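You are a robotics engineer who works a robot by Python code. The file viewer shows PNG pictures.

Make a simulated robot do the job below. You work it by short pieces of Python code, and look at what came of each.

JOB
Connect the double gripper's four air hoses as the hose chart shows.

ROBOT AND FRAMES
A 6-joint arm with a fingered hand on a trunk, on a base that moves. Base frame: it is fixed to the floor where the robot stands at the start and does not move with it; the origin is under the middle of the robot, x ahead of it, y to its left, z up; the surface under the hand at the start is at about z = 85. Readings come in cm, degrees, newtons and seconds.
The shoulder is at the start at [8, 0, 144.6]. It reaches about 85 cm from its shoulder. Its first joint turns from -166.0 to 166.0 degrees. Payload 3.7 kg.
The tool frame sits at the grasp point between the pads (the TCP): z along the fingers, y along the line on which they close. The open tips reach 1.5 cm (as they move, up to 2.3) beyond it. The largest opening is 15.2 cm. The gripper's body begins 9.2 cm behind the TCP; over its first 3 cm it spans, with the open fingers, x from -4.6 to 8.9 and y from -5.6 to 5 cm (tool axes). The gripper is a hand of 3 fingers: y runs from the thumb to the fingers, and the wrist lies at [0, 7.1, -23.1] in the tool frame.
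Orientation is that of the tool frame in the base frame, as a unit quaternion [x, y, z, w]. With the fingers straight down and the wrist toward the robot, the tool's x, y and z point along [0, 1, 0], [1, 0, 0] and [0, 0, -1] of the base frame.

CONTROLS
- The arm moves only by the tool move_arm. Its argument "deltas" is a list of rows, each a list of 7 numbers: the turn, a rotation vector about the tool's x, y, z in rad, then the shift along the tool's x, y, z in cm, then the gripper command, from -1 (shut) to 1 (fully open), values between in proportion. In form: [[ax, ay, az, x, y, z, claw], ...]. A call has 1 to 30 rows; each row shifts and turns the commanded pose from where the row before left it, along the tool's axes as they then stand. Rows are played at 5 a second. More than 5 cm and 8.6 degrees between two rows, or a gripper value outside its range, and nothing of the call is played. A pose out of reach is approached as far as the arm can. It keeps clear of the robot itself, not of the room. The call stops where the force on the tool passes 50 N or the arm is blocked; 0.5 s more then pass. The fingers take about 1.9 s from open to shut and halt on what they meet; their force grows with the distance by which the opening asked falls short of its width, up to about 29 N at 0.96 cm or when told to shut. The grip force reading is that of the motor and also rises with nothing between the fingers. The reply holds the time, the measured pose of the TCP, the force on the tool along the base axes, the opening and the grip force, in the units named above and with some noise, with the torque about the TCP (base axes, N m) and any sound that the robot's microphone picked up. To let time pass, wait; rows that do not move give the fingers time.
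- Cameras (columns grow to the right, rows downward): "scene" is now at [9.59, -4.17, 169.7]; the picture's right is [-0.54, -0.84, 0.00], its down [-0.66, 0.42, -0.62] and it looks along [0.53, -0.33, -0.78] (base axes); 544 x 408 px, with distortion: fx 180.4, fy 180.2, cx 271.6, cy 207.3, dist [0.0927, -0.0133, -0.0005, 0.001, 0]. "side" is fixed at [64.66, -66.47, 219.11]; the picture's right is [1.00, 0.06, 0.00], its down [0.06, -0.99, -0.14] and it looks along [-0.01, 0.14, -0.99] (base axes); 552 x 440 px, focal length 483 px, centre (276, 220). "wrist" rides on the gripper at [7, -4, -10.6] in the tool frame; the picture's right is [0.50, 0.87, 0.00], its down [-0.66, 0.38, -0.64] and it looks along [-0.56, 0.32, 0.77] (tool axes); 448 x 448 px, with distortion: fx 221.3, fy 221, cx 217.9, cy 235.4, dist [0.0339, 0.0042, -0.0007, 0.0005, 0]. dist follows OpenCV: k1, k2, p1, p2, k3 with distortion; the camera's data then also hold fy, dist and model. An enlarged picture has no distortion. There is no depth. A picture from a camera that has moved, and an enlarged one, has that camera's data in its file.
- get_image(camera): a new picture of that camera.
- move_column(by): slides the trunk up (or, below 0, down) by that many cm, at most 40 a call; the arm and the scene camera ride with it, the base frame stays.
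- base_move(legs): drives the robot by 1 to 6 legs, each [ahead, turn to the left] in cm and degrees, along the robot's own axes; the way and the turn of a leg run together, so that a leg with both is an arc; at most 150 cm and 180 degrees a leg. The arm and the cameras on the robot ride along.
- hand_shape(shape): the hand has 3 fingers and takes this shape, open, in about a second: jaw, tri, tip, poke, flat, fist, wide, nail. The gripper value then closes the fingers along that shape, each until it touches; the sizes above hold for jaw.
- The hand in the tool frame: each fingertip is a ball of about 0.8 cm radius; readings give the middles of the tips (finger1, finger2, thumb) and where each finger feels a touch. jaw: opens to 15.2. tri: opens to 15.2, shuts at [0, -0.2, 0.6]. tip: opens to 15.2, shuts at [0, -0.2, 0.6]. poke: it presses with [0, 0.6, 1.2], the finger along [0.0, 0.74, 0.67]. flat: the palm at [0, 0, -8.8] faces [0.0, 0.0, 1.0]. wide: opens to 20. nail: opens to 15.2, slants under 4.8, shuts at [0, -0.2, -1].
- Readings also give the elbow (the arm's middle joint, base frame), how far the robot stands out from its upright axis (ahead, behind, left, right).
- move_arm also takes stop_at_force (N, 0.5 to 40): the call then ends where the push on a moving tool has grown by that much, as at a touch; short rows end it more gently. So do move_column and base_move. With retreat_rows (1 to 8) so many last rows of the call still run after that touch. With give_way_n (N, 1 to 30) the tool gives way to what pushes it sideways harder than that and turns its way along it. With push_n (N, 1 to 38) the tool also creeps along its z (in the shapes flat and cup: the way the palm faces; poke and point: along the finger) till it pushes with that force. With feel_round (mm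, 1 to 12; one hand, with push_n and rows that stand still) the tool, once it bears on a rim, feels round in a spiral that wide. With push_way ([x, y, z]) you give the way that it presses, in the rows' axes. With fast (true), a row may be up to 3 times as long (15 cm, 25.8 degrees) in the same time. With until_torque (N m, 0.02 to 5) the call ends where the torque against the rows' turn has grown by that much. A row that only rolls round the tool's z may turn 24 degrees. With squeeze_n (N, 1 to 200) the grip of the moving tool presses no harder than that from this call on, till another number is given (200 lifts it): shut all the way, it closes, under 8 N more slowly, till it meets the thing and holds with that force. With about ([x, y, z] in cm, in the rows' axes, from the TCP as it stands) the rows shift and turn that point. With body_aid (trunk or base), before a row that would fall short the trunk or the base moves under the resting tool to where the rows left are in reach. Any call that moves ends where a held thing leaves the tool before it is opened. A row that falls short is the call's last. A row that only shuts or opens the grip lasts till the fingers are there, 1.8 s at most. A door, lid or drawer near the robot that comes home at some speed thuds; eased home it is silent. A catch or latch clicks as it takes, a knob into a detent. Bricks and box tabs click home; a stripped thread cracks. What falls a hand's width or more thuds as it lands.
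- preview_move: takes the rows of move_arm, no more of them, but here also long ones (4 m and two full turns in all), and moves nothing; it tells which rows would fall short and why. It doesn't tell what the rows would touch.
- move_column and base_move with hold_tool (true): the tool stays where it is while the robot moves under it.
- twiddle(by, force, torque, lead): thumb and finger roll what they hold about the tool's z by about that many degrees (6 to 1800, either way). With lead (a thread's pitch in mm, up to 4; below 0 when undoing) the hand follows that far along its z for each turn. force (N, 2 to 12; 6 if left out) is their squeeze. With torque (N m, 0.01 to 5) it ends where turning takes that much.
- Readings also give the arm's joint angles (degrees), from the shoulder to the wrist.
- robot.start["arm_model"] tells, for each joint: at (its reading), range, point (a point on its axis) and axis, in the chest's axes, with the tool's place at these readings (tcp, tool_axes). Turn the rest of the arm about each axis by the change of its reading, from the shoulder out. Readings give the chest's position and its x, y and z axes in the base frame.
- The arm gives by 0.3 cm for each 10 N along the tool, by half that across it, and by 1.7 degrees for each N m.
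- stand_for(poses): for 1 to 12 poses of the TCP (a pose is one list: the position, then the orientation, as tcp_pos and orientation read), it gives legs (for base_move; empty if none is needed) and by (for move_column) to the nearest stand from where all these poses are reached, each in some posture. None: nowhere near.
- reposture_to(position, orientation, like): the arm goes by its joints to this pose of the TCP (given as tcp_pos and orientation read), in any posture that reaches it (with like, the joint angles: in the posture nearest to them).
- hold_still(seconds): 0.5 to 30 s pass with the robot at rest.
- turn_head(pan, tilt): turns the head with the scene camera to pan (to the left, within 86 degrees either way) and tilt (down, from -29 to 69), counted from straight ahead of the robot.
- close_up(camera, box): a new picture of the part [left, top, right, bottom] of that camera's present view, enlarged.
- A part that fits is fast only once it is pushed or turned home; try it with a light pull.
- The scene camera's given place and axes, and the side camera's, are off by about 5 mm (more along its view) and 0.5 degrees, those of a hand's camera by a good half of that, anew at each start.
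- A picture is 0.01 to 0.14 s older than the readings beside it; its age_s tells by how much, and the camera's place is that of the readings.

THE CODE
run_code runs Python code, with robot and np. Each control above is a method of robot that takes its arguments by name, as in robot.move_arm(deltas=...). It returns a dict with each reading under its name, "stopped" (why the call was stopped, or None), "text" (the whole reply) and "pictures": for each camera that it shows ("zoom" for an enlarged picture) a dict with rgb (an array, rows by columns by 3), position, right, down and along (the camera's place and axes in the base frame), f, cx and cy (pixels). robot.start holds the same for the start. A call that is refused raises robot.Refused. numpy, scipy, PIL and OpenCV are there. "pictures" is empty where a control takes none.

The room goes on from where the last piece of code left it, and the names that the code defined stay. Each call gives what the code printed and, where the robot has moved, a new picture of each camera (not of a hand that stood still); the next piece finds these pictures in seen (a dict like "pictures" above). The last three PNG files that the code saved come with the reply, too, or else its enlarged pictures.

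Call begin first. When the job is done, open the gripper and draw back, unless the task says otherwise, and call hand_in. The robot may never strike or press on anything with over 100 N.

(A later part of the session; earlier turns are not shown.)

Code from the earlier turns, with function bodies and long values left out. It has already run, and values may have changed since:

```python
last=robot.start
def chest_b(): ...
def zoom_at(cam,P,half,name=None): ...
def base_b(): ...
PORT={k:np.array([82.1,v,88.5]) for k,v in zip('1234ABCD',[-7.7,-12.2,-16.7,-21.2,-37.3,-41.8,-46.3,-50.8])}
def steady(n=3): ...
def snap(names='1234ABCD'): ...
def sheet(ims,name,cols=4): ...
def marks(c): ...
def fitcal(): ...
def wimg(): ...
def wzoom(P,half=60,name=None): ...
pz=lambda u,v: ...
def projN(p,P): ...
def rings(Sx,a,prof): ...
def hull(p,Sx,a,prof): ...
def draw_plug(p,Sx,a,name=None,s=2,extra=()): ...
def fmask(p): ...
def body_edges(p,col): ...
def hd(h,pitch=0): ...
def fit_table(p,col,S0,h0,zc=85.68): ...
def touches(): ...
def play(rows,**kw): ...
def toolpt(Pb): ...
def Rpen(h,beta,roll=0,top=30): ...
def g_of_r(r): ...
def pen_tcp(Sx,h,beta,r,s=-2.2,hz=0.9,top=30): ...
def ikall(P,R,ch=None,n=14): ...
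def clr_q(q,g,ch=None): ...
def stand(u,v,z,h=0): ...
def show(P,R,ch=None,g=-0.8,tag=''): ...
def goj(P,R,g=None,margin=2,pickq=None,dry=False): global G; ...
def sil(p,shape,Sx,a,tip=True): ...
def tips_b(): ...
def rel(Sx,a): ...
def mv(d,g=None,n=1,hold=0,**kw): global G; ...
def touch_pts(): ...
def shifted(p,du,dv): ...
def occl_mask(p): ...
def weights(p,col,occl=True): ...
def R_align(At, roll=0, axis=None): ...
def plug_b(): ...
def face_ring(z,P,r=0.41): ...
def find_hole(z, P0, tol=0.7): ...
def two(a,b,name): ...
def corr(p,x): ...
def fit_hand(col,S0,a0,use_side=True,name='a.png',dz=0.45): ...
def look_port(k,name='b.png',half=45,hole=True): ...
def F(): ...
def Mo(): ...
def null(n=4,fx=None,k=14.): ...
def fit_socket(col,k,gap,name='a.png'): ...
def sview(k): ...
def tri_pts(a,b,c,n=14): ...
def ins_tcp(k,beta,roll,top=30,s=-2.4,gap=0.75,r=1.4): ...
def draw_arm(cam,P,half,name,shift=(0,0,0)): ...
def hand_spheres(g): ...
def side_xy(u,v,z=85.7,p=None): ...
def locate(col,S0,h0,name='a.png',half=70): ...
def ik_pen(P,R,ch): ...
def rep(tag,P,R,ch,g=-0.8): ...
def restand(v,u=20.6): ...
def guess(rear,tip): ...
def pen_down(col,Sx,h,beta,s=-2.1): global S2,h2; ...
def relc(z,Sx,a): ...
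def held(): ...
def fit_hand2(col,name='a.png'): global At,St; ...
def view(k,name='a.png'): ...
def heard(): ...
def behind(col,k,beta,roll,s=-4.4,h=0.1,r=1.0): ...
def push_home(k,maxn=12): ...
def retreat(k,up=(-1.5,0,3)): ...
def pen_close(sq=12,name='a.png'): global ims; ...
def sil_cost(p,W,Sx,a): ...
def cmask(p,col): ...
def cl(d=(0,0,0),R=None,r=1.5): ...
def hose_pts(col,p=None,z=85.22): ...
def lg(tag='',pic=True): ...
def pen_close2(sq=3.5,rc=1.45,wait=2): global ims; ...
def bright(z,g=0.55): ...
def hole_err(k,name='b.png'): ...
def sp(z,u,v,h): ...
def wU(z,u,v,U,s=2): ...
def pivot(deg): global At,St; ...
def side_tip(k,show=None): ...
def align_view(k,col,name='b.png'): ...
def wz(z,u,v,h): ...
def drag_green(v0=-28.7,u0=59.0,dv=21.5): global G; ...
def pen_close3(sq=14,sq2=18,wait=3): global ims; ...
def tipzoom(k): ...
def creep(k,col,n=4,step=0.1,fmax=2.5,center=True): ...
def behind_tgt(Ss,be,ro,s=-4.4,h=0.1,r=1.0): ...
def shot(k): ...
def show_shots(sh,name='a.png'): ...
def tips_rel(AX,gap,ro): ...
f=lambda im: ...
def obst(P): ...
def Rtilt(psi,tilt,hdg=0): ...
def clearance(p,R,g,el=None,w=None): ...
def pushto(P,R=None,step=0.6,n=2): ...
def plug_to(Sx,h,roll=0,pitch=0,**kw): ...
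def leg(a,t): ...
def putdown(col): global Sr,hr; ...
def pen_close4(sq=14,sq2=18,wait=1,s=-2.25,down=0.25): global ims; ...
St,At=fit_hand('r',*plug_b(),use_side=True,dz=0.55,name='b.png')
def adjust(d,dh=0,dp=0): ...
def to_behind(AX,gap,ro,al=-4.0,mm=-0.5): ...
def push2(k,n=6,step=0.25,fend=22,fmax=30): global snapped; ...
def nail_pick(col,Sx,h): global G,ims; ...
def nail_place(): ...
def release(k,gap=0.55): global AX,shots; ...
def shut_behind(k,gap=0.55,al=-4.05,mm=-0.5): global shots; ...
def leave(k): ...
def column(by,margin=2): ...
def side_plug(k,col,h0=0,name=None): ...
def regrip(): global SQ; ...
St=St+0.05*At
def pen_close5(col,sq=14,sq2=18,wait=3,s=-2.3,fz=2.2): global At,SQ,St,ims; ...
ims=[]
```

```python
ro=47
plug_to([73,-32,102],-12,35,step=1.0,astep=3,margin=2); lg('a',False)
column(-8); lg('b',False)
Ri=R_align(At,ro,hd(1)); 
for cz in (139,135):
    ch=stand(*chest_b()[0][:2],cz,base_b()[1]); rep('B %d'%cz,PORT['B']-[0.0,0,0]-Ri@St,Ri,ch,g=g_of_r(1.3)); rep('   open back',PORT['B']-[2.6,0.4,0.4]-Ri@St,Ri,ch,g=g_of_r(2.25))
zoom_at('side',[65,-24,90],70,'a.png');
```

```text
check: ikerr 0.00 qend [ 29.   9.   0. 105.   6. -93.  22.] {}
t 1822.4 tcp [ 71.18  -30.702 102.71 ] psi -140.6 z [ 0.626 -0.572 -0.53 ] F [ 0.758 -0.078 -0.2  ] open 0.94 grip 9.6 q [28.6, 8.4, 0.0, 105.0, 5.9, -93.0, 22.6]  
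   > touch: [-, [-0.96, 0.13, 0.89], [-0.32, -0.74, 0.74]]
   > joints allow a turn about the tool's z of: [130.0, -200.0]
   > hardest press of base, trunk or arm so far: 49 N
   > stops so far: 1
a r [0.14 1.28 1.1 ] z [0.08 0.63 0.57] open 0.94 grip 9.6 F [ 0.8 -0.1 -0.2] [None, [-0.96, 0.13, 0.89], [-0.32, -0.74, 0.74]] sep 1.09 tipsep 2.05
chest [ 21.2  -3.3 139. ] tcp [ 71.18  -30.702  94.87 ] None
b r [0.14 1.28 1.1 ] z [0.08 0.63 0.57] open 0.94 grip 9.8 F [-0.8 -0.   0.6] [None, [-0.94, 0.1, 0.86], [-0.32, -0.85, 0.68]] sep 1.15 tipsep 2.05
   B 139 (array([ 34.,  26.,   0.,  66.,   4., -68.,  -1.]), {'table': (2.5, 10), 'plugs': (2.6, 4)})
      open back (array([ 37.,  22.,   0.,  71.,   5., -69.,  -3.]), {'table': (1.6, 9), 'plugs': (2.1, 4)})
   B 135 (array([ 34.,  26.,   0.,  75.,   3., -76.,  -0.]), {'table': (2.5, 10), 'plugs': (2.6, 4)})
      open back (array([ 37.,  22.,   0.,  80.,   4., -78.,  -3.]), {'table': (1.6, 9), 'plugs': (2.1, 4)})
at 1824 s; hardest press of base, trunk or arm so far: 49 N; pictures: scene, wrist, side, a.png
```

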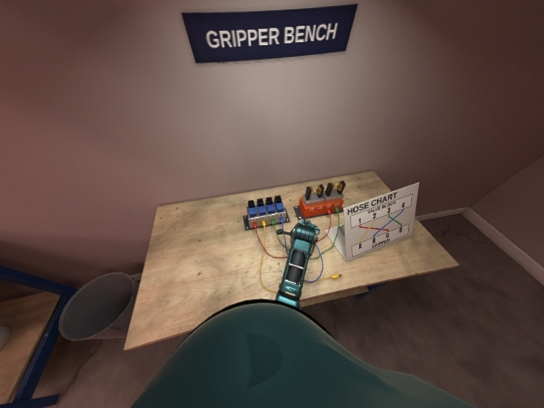

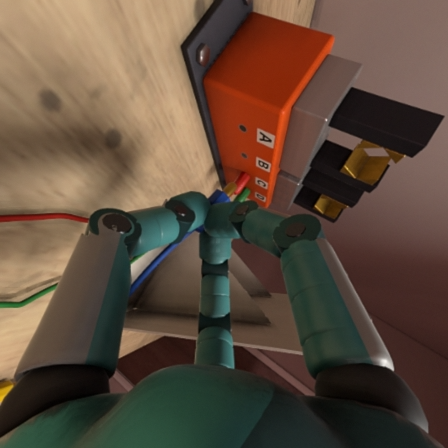

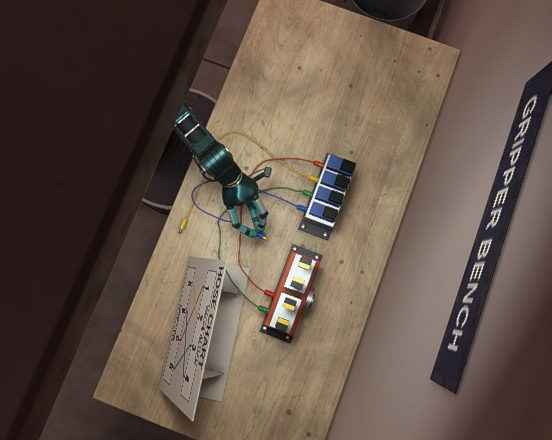

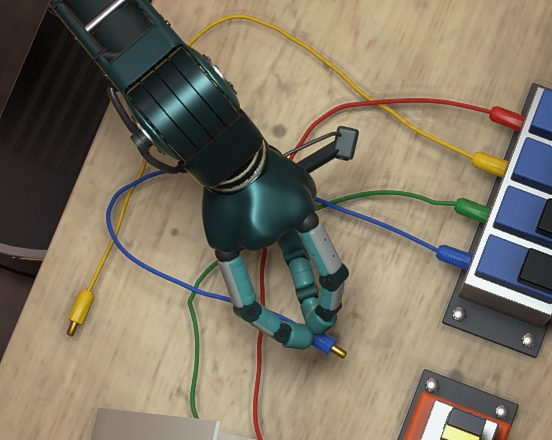

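```python
St=St+0.05*At
plug_to([77,-36,91.5],0,ro,step=0.8,astep=3,quiet=True); regrip()
plug_to(PORT['B']-[2.6,-0.45,-0.2],2.5,ro,step=0.7,astep=3,margin=1.0); regrip()
steady(1); ims=[]; lg(pic=False); hh,e,dc=align_view('B','b')
```

```text
check: ikerr 0.00 qend [ 37.  21.   0.  74.   5. -71.  -5.] {'table': (2.9, 10), 'grip': (3.3, 1), 'chart': (4.9, 12), 'rib': (5.9, 6), 'plugs': (3.7, 4)}
t 1828.3 tcp [ 76.598 -39.823  91.05 ] psi -125.0 z [ 0.753 -0.496 -0.431] F [ 0.346 -0.102 -0.4  ] open 0.94 grip 9.4 q [36.8, 21.1, 0.0, 74.3, 5.3, -71.3, -4.5]  
   > touch: [-, [-0.96, 0.05, 0.98], [-0.35, -0.83, 0.69]]
   > joints allow a turn about the tool's z of: [170.0, -160.0]
   > hardest press of base, trunk or arm so far: 49 N
   > stops so far: 1
 r [0.14 1.28 1.1 ] z [0.08 0.63 0.57] open 0.94 grip 9.3 F [-0.3 -0.   0.2] [None, [-1.06, 0.14, 0.98], [-0.25, -0.86, 0.73]] sep 1.31 tipsep 2.05
   side fit: heading 2.8 gap 1.06 dV tip -0.15 dV pinch 0.02
   wrist: hole-tip [ 1.166 -0.328 -0.323] at side gap [ 1.055 -0.183 -0.297] heading 2.4 pitch 0.3 score 1.8
at 1829 s; hardest press of base, trunk or arm so far: 49 N; pictures: scene, wrist, side, b.png
```

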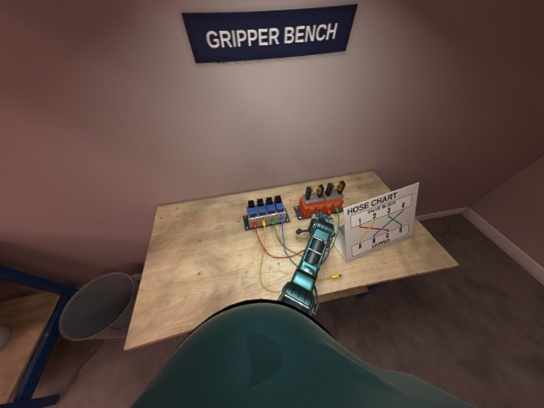

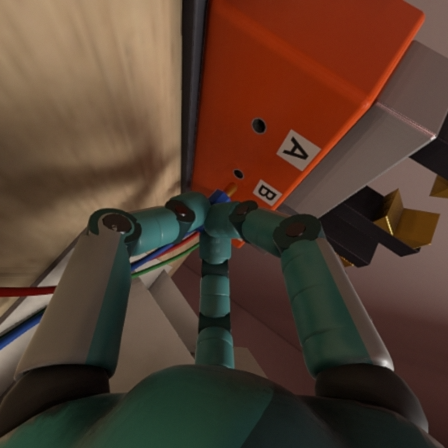

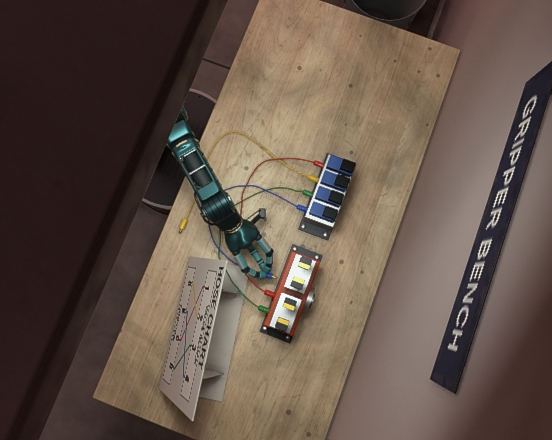

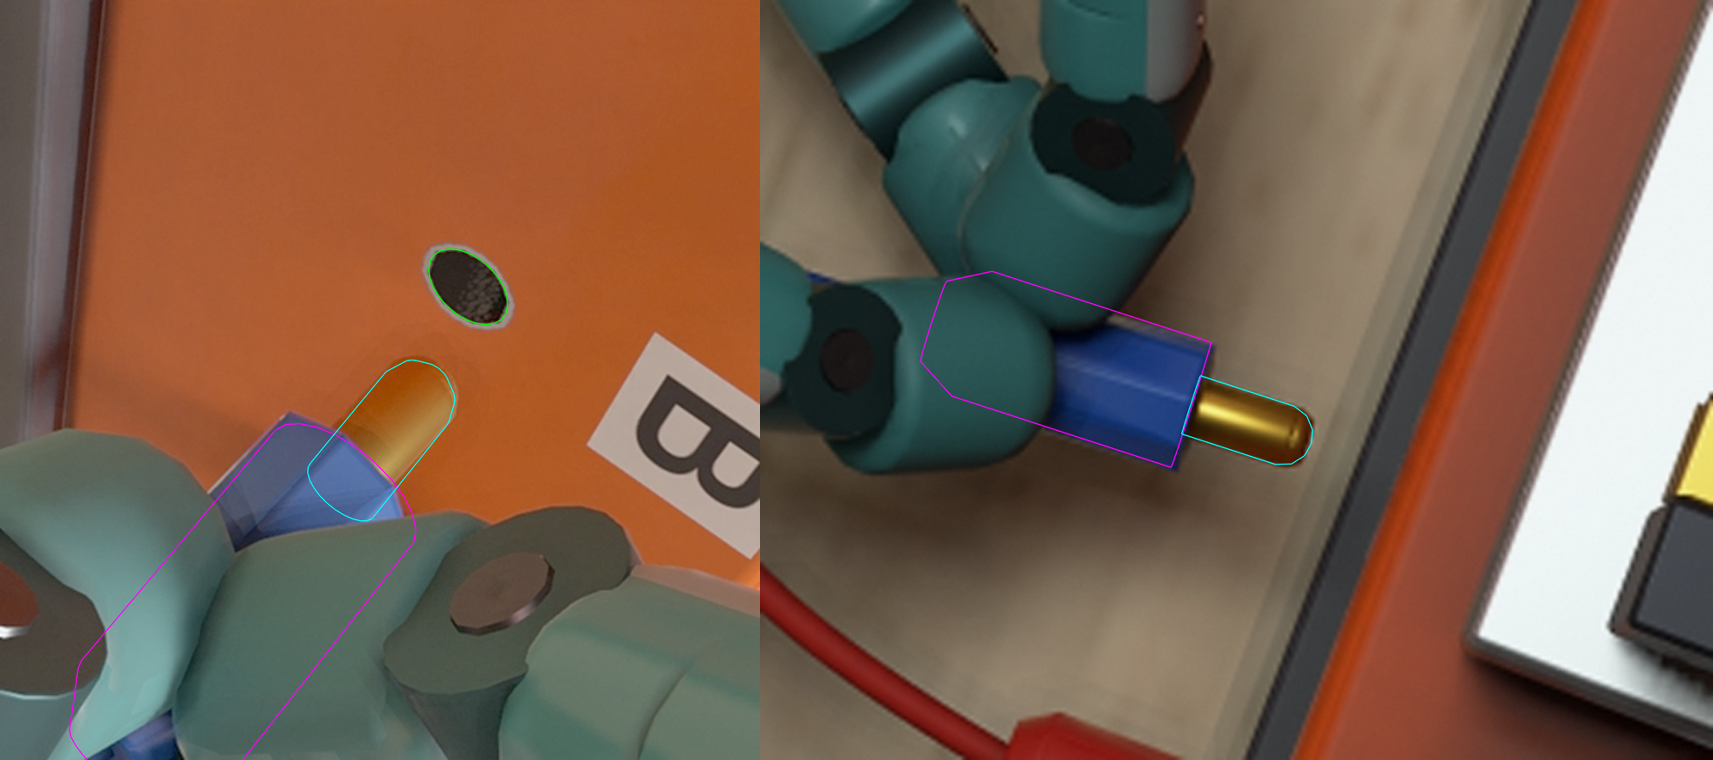

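```python
adjust([0.65,-0.15,-0.27],-2.5,-2.5)
ims=[]; lg(pic=False); hh,e,dc=align_view('B','b')
```

```text
r [0.14 1.28 1.1 ] z [0.08 0.63 0.57] open 0.94 grip 8.8 F [-0.3 -0.  -0.8] [None, [-0.96, 0.06, 0.86], [-0.27, -0.78, 0.79]] sep 1.09 tipsep 2.05
   side fit: heading 0.4 gap 0.50 dV tip 0.01 dV pinch 0.04
   wrist: hole-tip [ 0.594 -0.208 -0.042] at side gap [ 0.497 -0.061 -0.015] heading 0.1 pitch -2.1 score 1.8
at 1830 s; hardest press of base, trunk or arm so far: 49 N; pictures: scene, wrist, side, b.png
```

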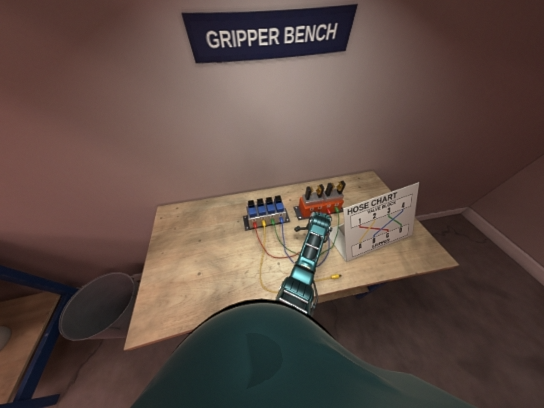

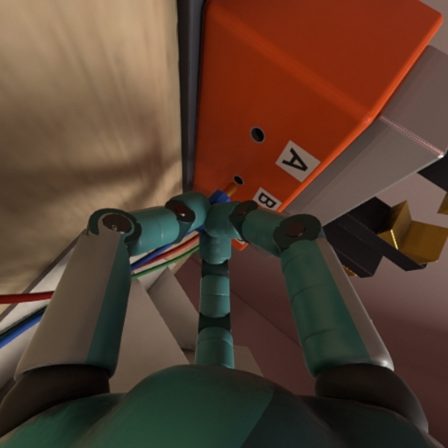

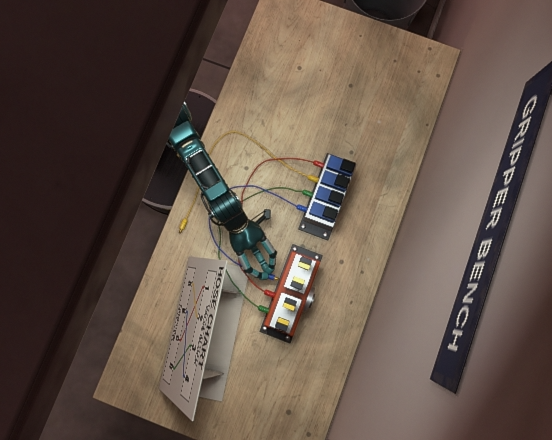

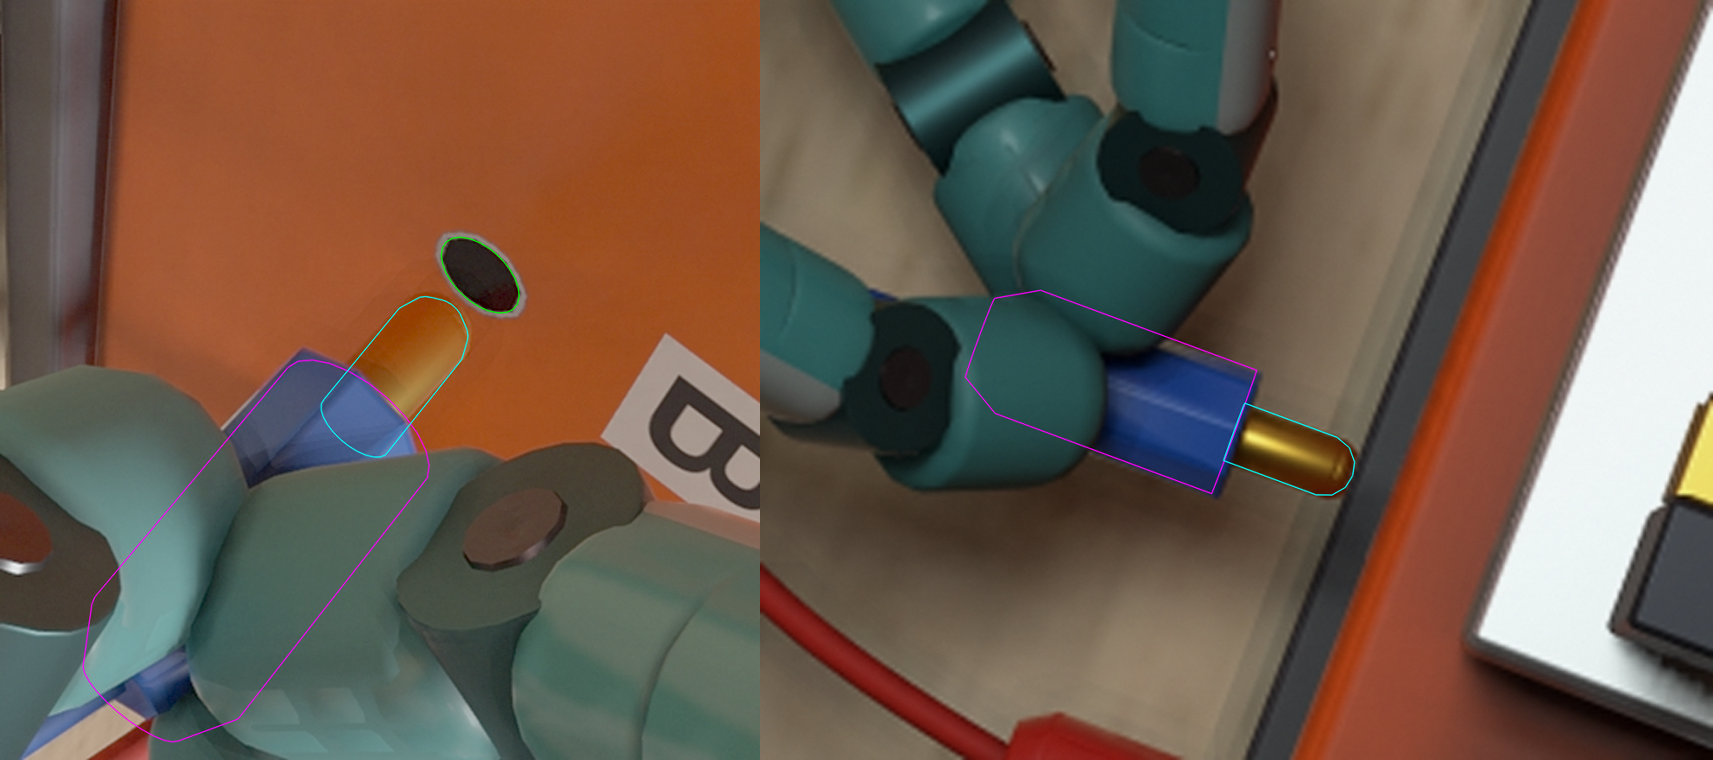

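```python
mv([0.12,0,0.02],hold=1); creep('B','b',6,fmax=1.8)
```

```text
0 [ 77.539 -39.886  90.83 ] F [ 0.  -0.3 -0.5] 9.6 [False, True, True] []
   side fit: heading 0.5 gap 0.23 dV tip 0.05 dV pinch 0.08
1 [ 77.593 -39.859  91.02 ] F [-0.4  0.1 -0.4] 9.9 [False, True, True] []
   side fit: heading 0.5 gap 0.22 dV tip 0.05 dV pinch 0.09
2 [ 77.83  -39.712  90.86 ] F [ 0.1 -0.3 -0.3] 9.9 [False, True, True] []
   side fit: heading 0.2 gap 0.04 dV tip -0.06 dV pinch -0.05
3 [ 77.83  -39.712  90.86 ] F [-0.1  0.1 -0.1] 9.6 [False, True, True] []
   side fit: heading -0.6 gap 0.02 dV tip -0.03 dV pinch -0.07
4 [ 77.846 -39.728  90.85 ] F [ 0.1 -0.  -0.2] 8.8 [False, True, True] []
   side fit: heading 1.5 gap -0.10 dV tip -0.11 dV pinch -0.02
5 [ 78.05  -39.643  90.96 ] F [-0.2 -0.5 -0.2] 9.4 [False, True, True] []
   side fit: heading 0.2 gap -0.24 dV tip -0.05 dV pinch -0.04
at 1837 s; hardest press of base, trunk or arm so far: 49 N; pictures: scene, wrist, side, a.png
```

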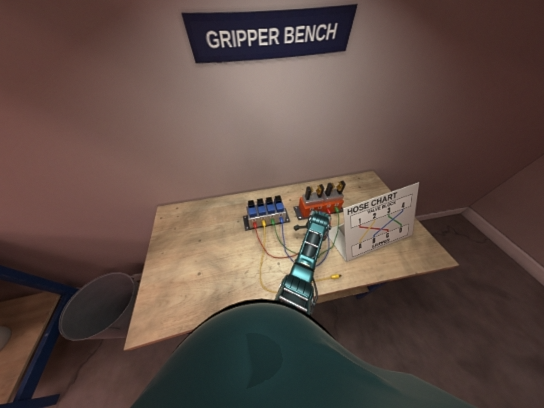

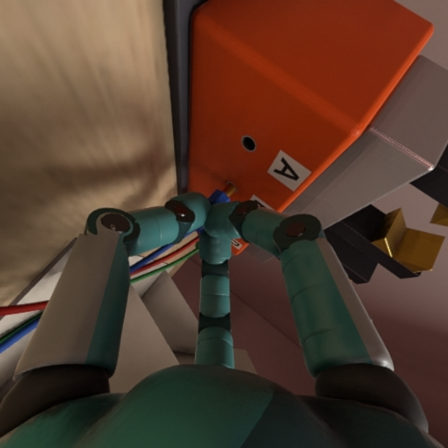

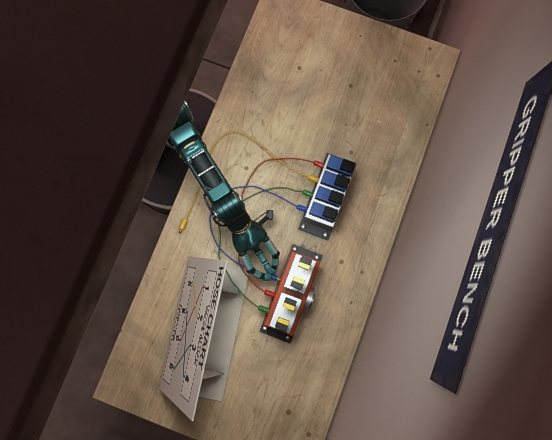

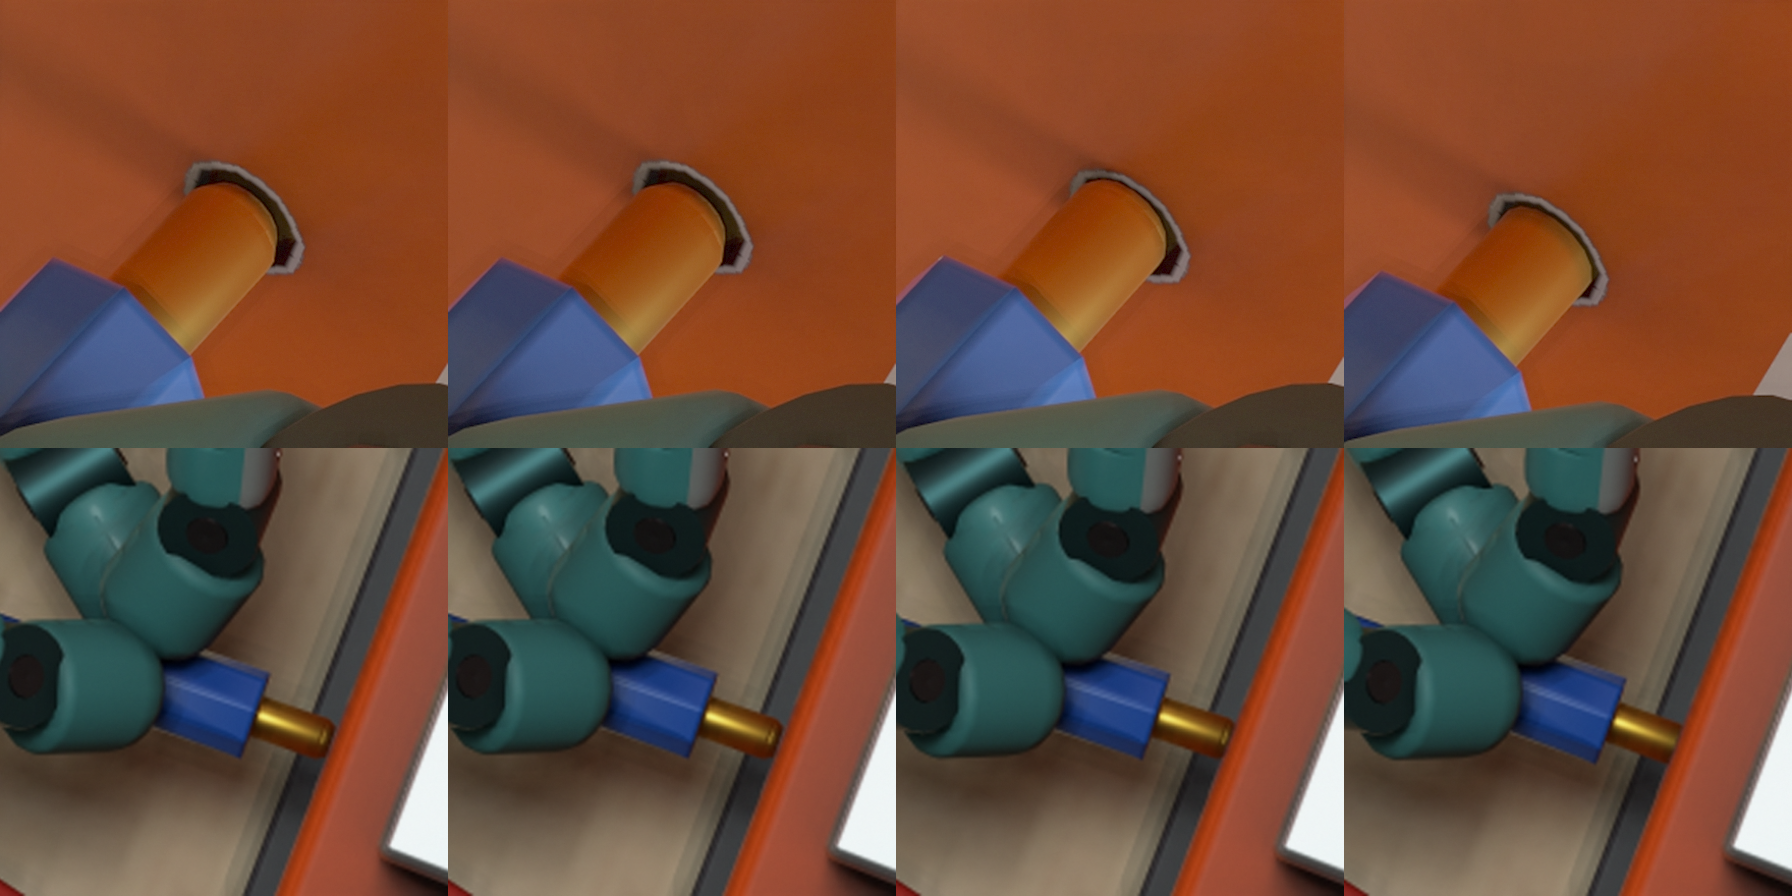

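```python
mv([0,-0.02,0.05],hold=1); creep('B','b',4,step=0.12,fmax=2.2,center=False); print(last['opening'])
SQ=13; mv([0,0,0],hold=1,squeeze_n=SQ); creep('B','b',4,step=0.12,fmax=4.8,center=False); print(last['opening'])
```

```text
0 [ 78.091 -39.777  91.05 ] F [-1.5  0.2 -0.2] 10.4 [False, True, True] []
   side fit: heading 0.4 gap -0.29 dV tip -0.04 dV pinch -0.01
1 [ 78.33  -39.703  91.14 ] F [-2.6  0.   0.1] 9.4 [False, True, True] []
   side fit: heading 0.2 gap -0.39 dV tip -0.03 dV pinch -0.02
0.98
0 [ 78.368 -39.691  91.09 ] F [-3.7 -0.2  0.4] 13.0 [False, True, True] []
   side fit: heading -0.2 gap -0.44 dV tip -0.04 dV pinch -0.05
1 [ 78.307 -39.731  91.15 ] F [-3.9 -0.3  0.6] 12.6 [False, True, True] []
   side fit: heading -0.3 gap -0.46 dV tip -0.05 dV pinch -0.07
2 [ 78.527 -39.662  91.06 ] F [-3.4  0.2 -0.1] 13.2 [False, True, True] []
   side fit: heading -0.9 gap -0.69 dV tip -0.04 dV pinch -0.09
3 [ 78.574 -39.679  91.05 ] F [-4.5 -0.  -0. ] 12.9 [False, True, True] []
   side fit: heading -0.8 gap -0.73 dV tip -0.04 dV pinch -0.09
0.8
at 1846 s; hardest press of base, trunk or arm so far: 49 N; pictures: scene, wrist, side, a.png
```

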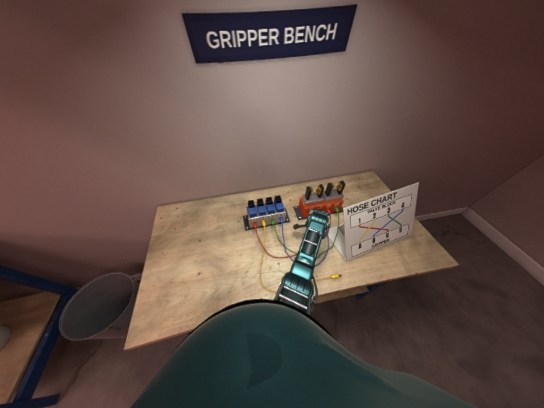

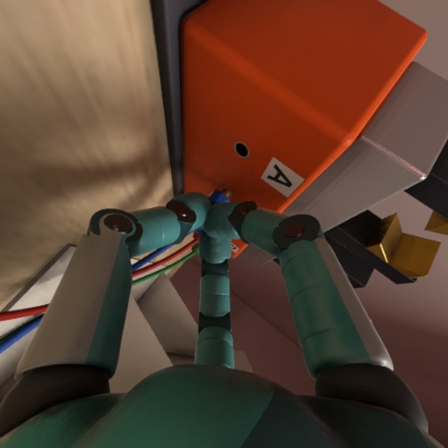

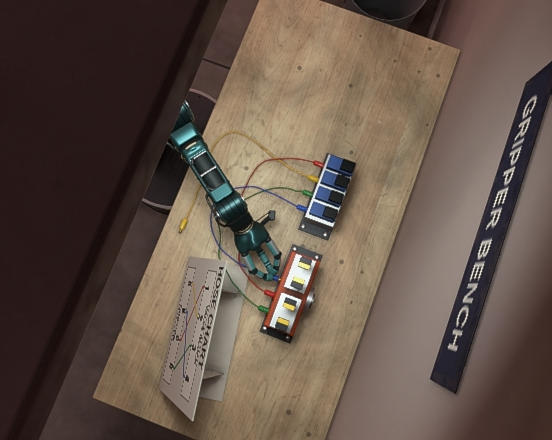

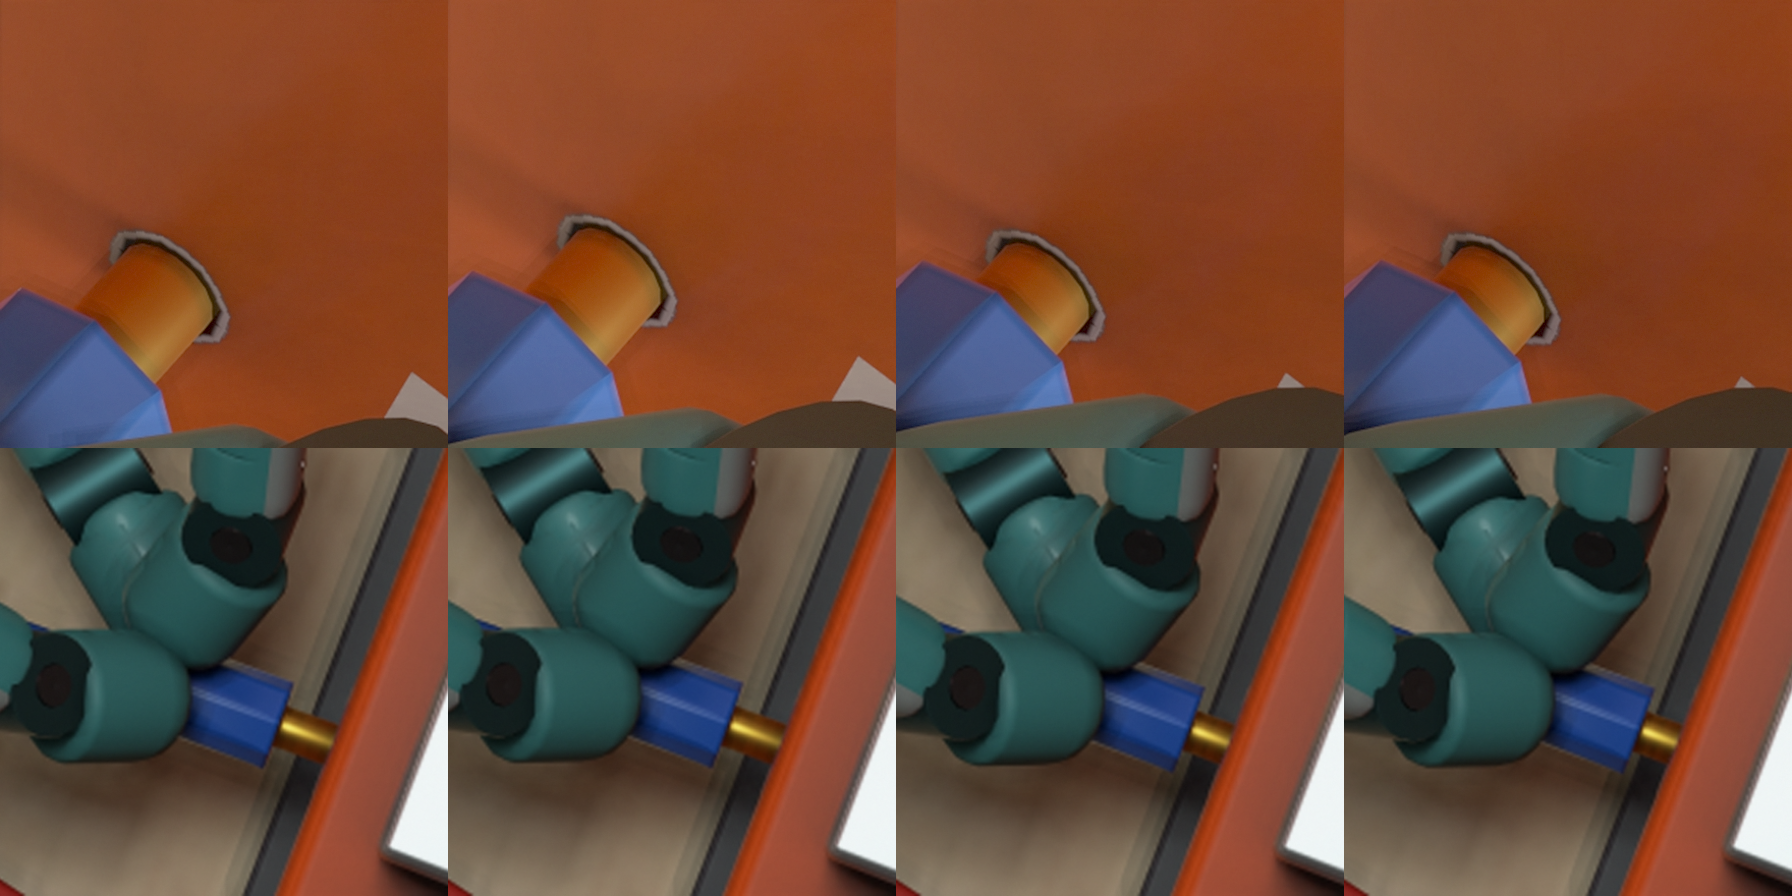

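```python
release('B',0.52)
```

```text
AX [ 81.19  -40.722  90.399] [ 0.999  0.002 -0.036] [-3.062  0.45  -0.29 ]
[-0.671  0.137  0.16 ] [None, None, None]
[-0.362 -0.05   0.13 ] [None, None, None]
[0.113 0.444 0.18 ] [None, None, None]
[[-1.5, 2.39, -0.17], [-3.93, -0.09, 1.86], [-3.9, -0.17, -2.09]]
at 1852 s; hardest press of base, trunk or arm so far: 49 N; pictures: scene, wrist, side, a.png
```

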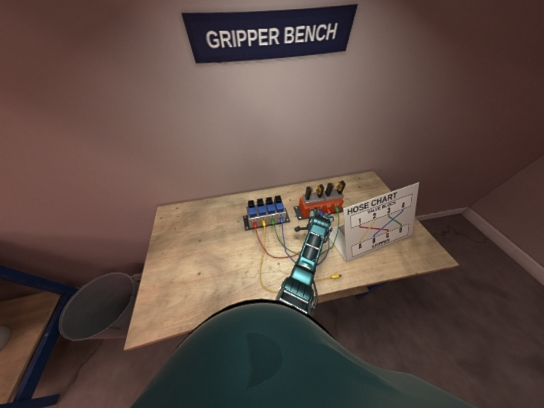

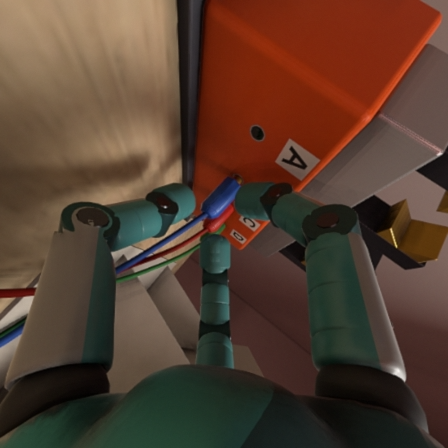

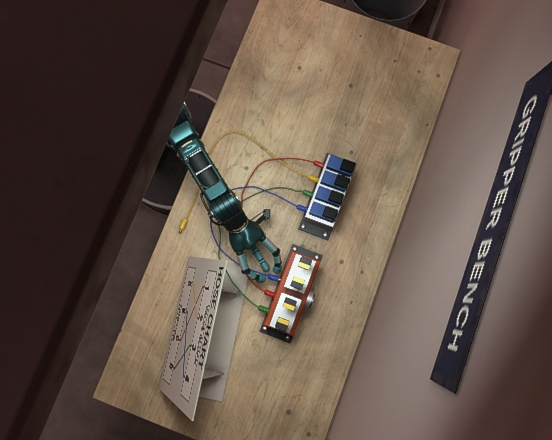

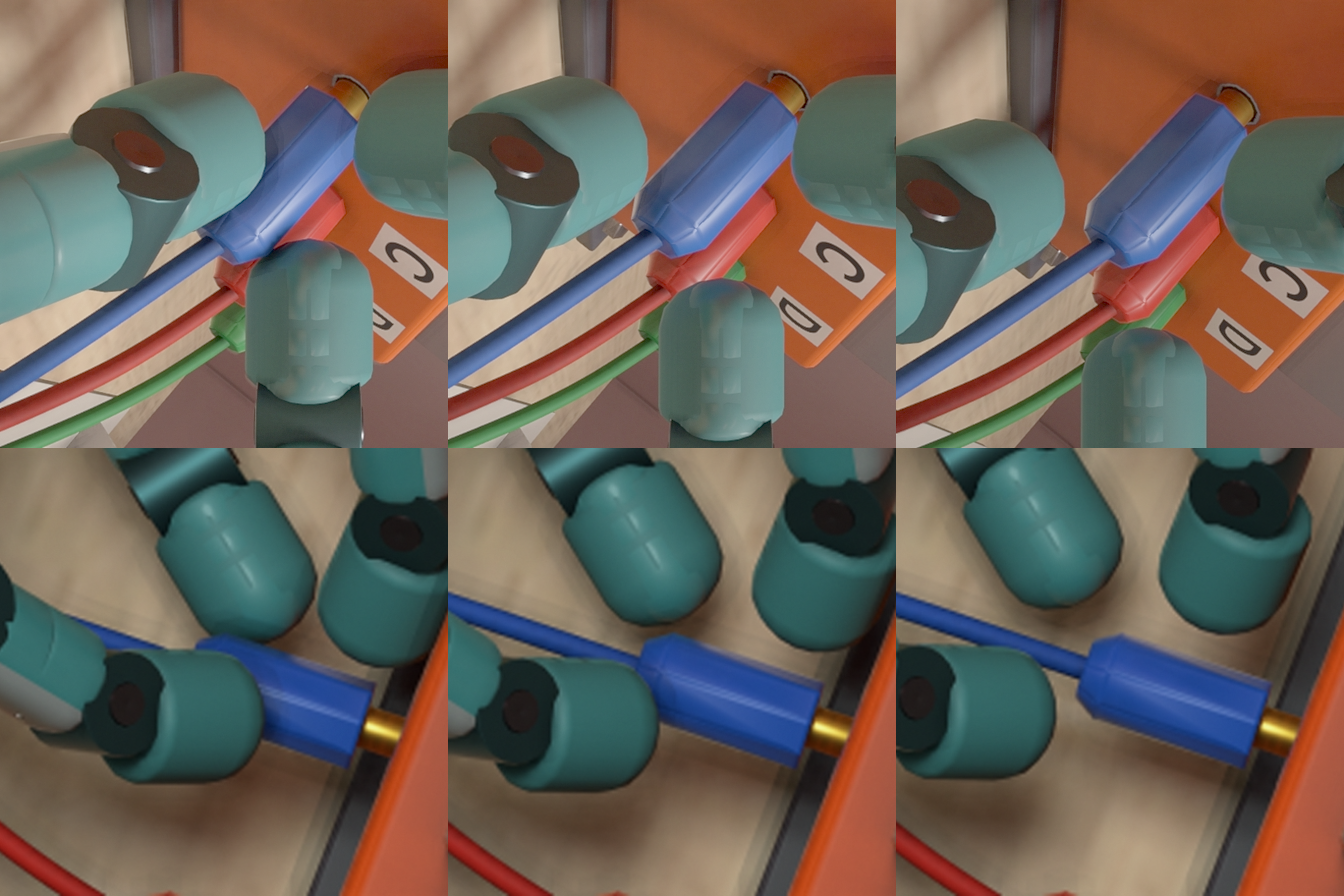

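```python
import inspect
shut_behind('B',0.52,-4.1,-0.6)
```

```text
clear [-0.2 -0.4 -0.2] 0.0 {'table': (2.2, 9), 'grip': (1.9, 0), 'plugs': (2.5, 4)}
[[-1.58, 1.93, -0.17], [-4.02, -0.55, 1.85], [-3.99, -0.63, -2.1]] [-0.062 -0.103 -0.5  ]
[ 0.196 -0.023  0.06 ] [None, None, None] 0.0
[-1.324  0.048  0.41 ] [None, None, None] 4.8 [[-2.68, 0.84, -0.25], [-3.44, 0.03, 0.27], [-3.45, 0.06, -0.69]]
[-2.749  0.621  0.59 ] [None, None, None] 4.6 [[-2.68, 0.84, -0.25], [-3.44, 0.03, 0.27], [-3.45, 0.06, -0.69]]
at 1858 s; hardest press of base, trunk or arm so far: 49 N; pictures: scene, wrist, side, a.png
```

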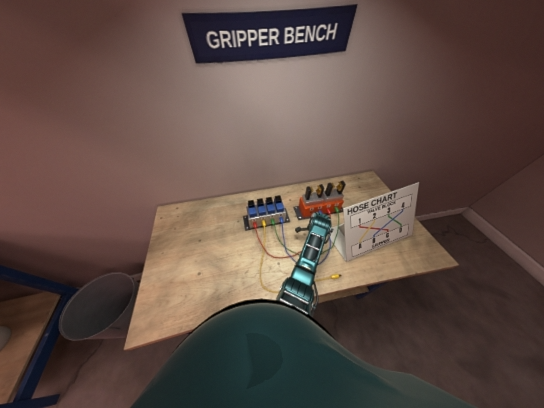

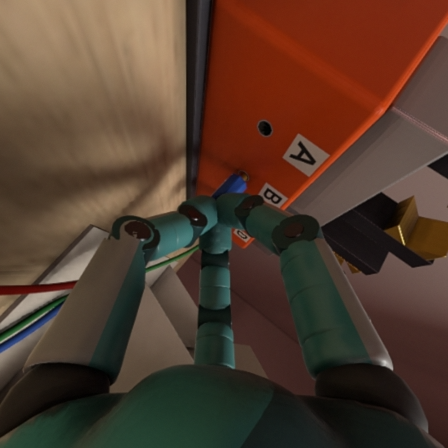

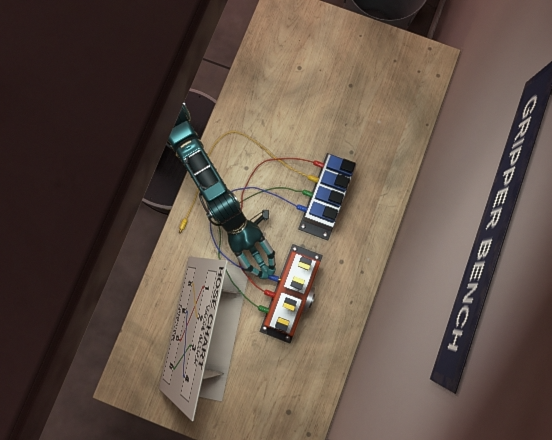

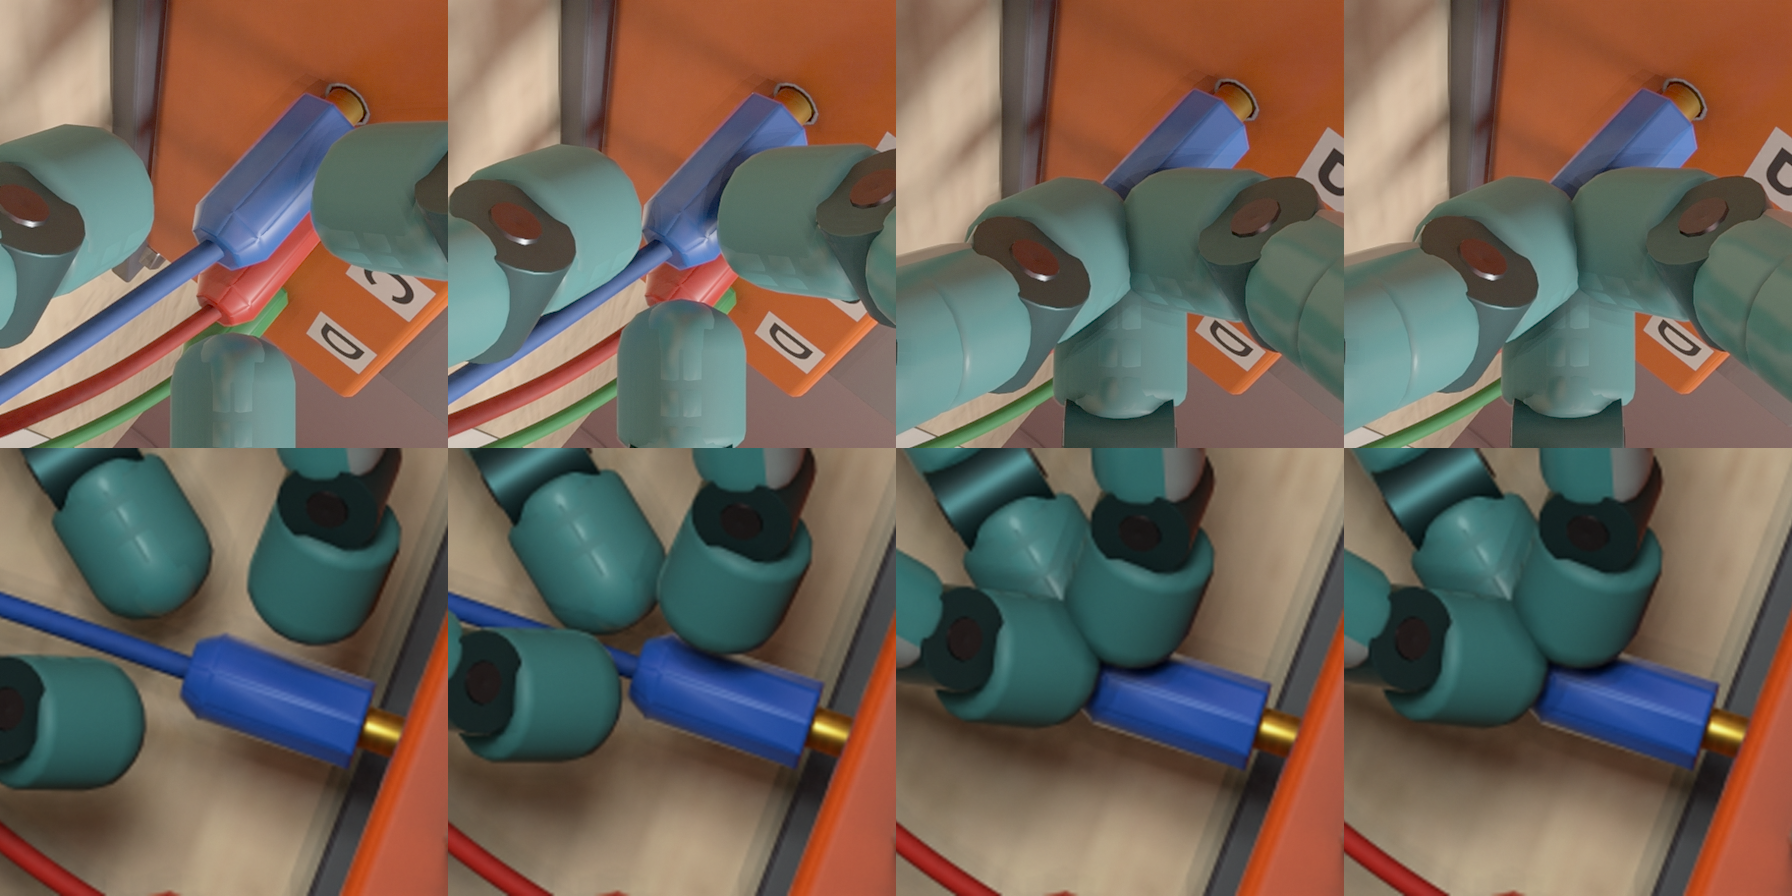

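```python
snapped=False; m=np.array([0,np.sin(np.radians(ro)),np.cos(np.radians(ro))]); mv(0.07*m,hold=2); push2('B',5,fend=17,fmax=26)
```

```text
0 [-4.7 -0.1  0.9] [ 76.993 -39.983  90.8  ] 4.6 [False, False, False] []
1 [-6.9  0.6  1.8] [ 77.051 -40.07   90.95 ] 5.2 [False, False, False] []
2 [-10.6   0.4   1. ] [ 77.198 -40.003  90.93 ] 4.7 [False, True, False] []
3 [-13.3   0.8   0.4] [ 77.242 -40.01   90.97 ] 4.9 [False, True, True] []
4 [-16.6   0.9   1.8] [ 77.263 -40.077  90.91 ] 4.8 [False, True, True] []
at 1864 s; hardest press of base, trunk or arm so far: 49 N; pictures: scene, wrist, side, a.png
```

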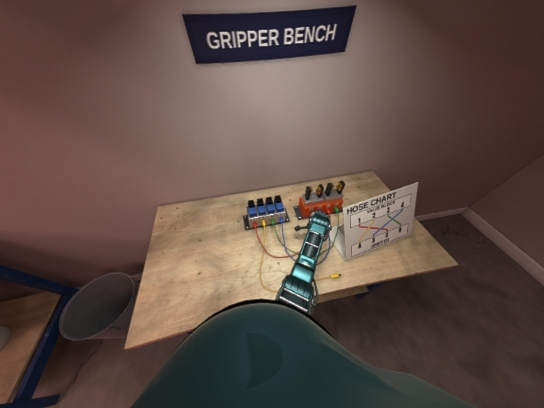

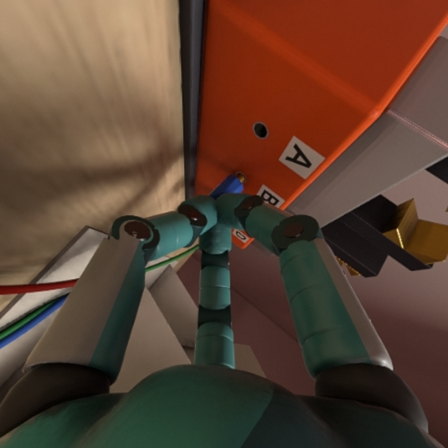

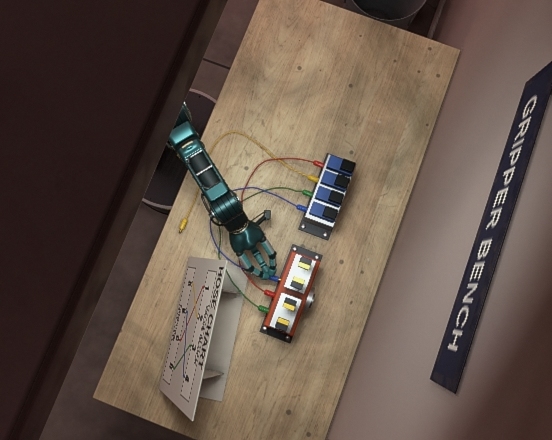

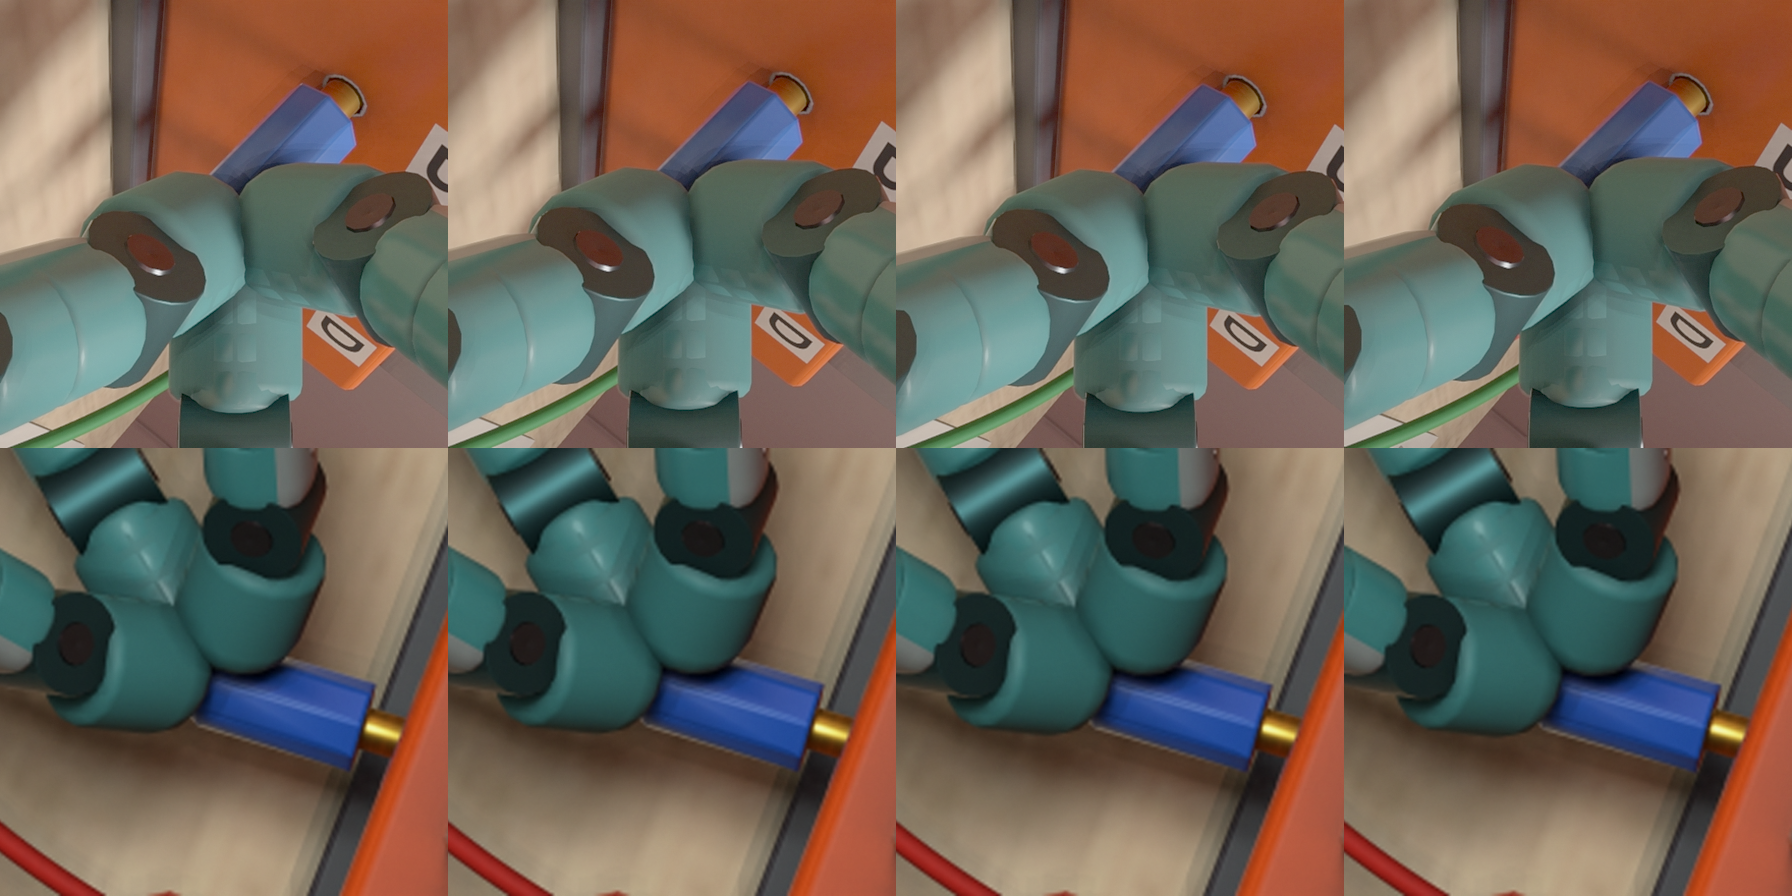

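```python
push2('B',4,fend=17,fmax=26)
```

```text
0 [-19.5   0.8   2.1] [ 77.392 -39.953  90.93 ] 5.4 [False, True, True] []
1 [-21.7   1.4   1.7] [ 77.39 -39.88  91.06] 5.0 [False, True, True] []
2 [-22.6   4.4   2.5] [ 77.775 -39.802  91.19 ] 4.3 [False, True, True] []
3 [0.4 6.2 2.1] [ 79.45  -39.197  91.5  ] 10.0 [False, False, True] []
at 1869 s; hardest press of base, trunk or arm so far: 49 N; pictures: scene, wrist, side, a.png
```

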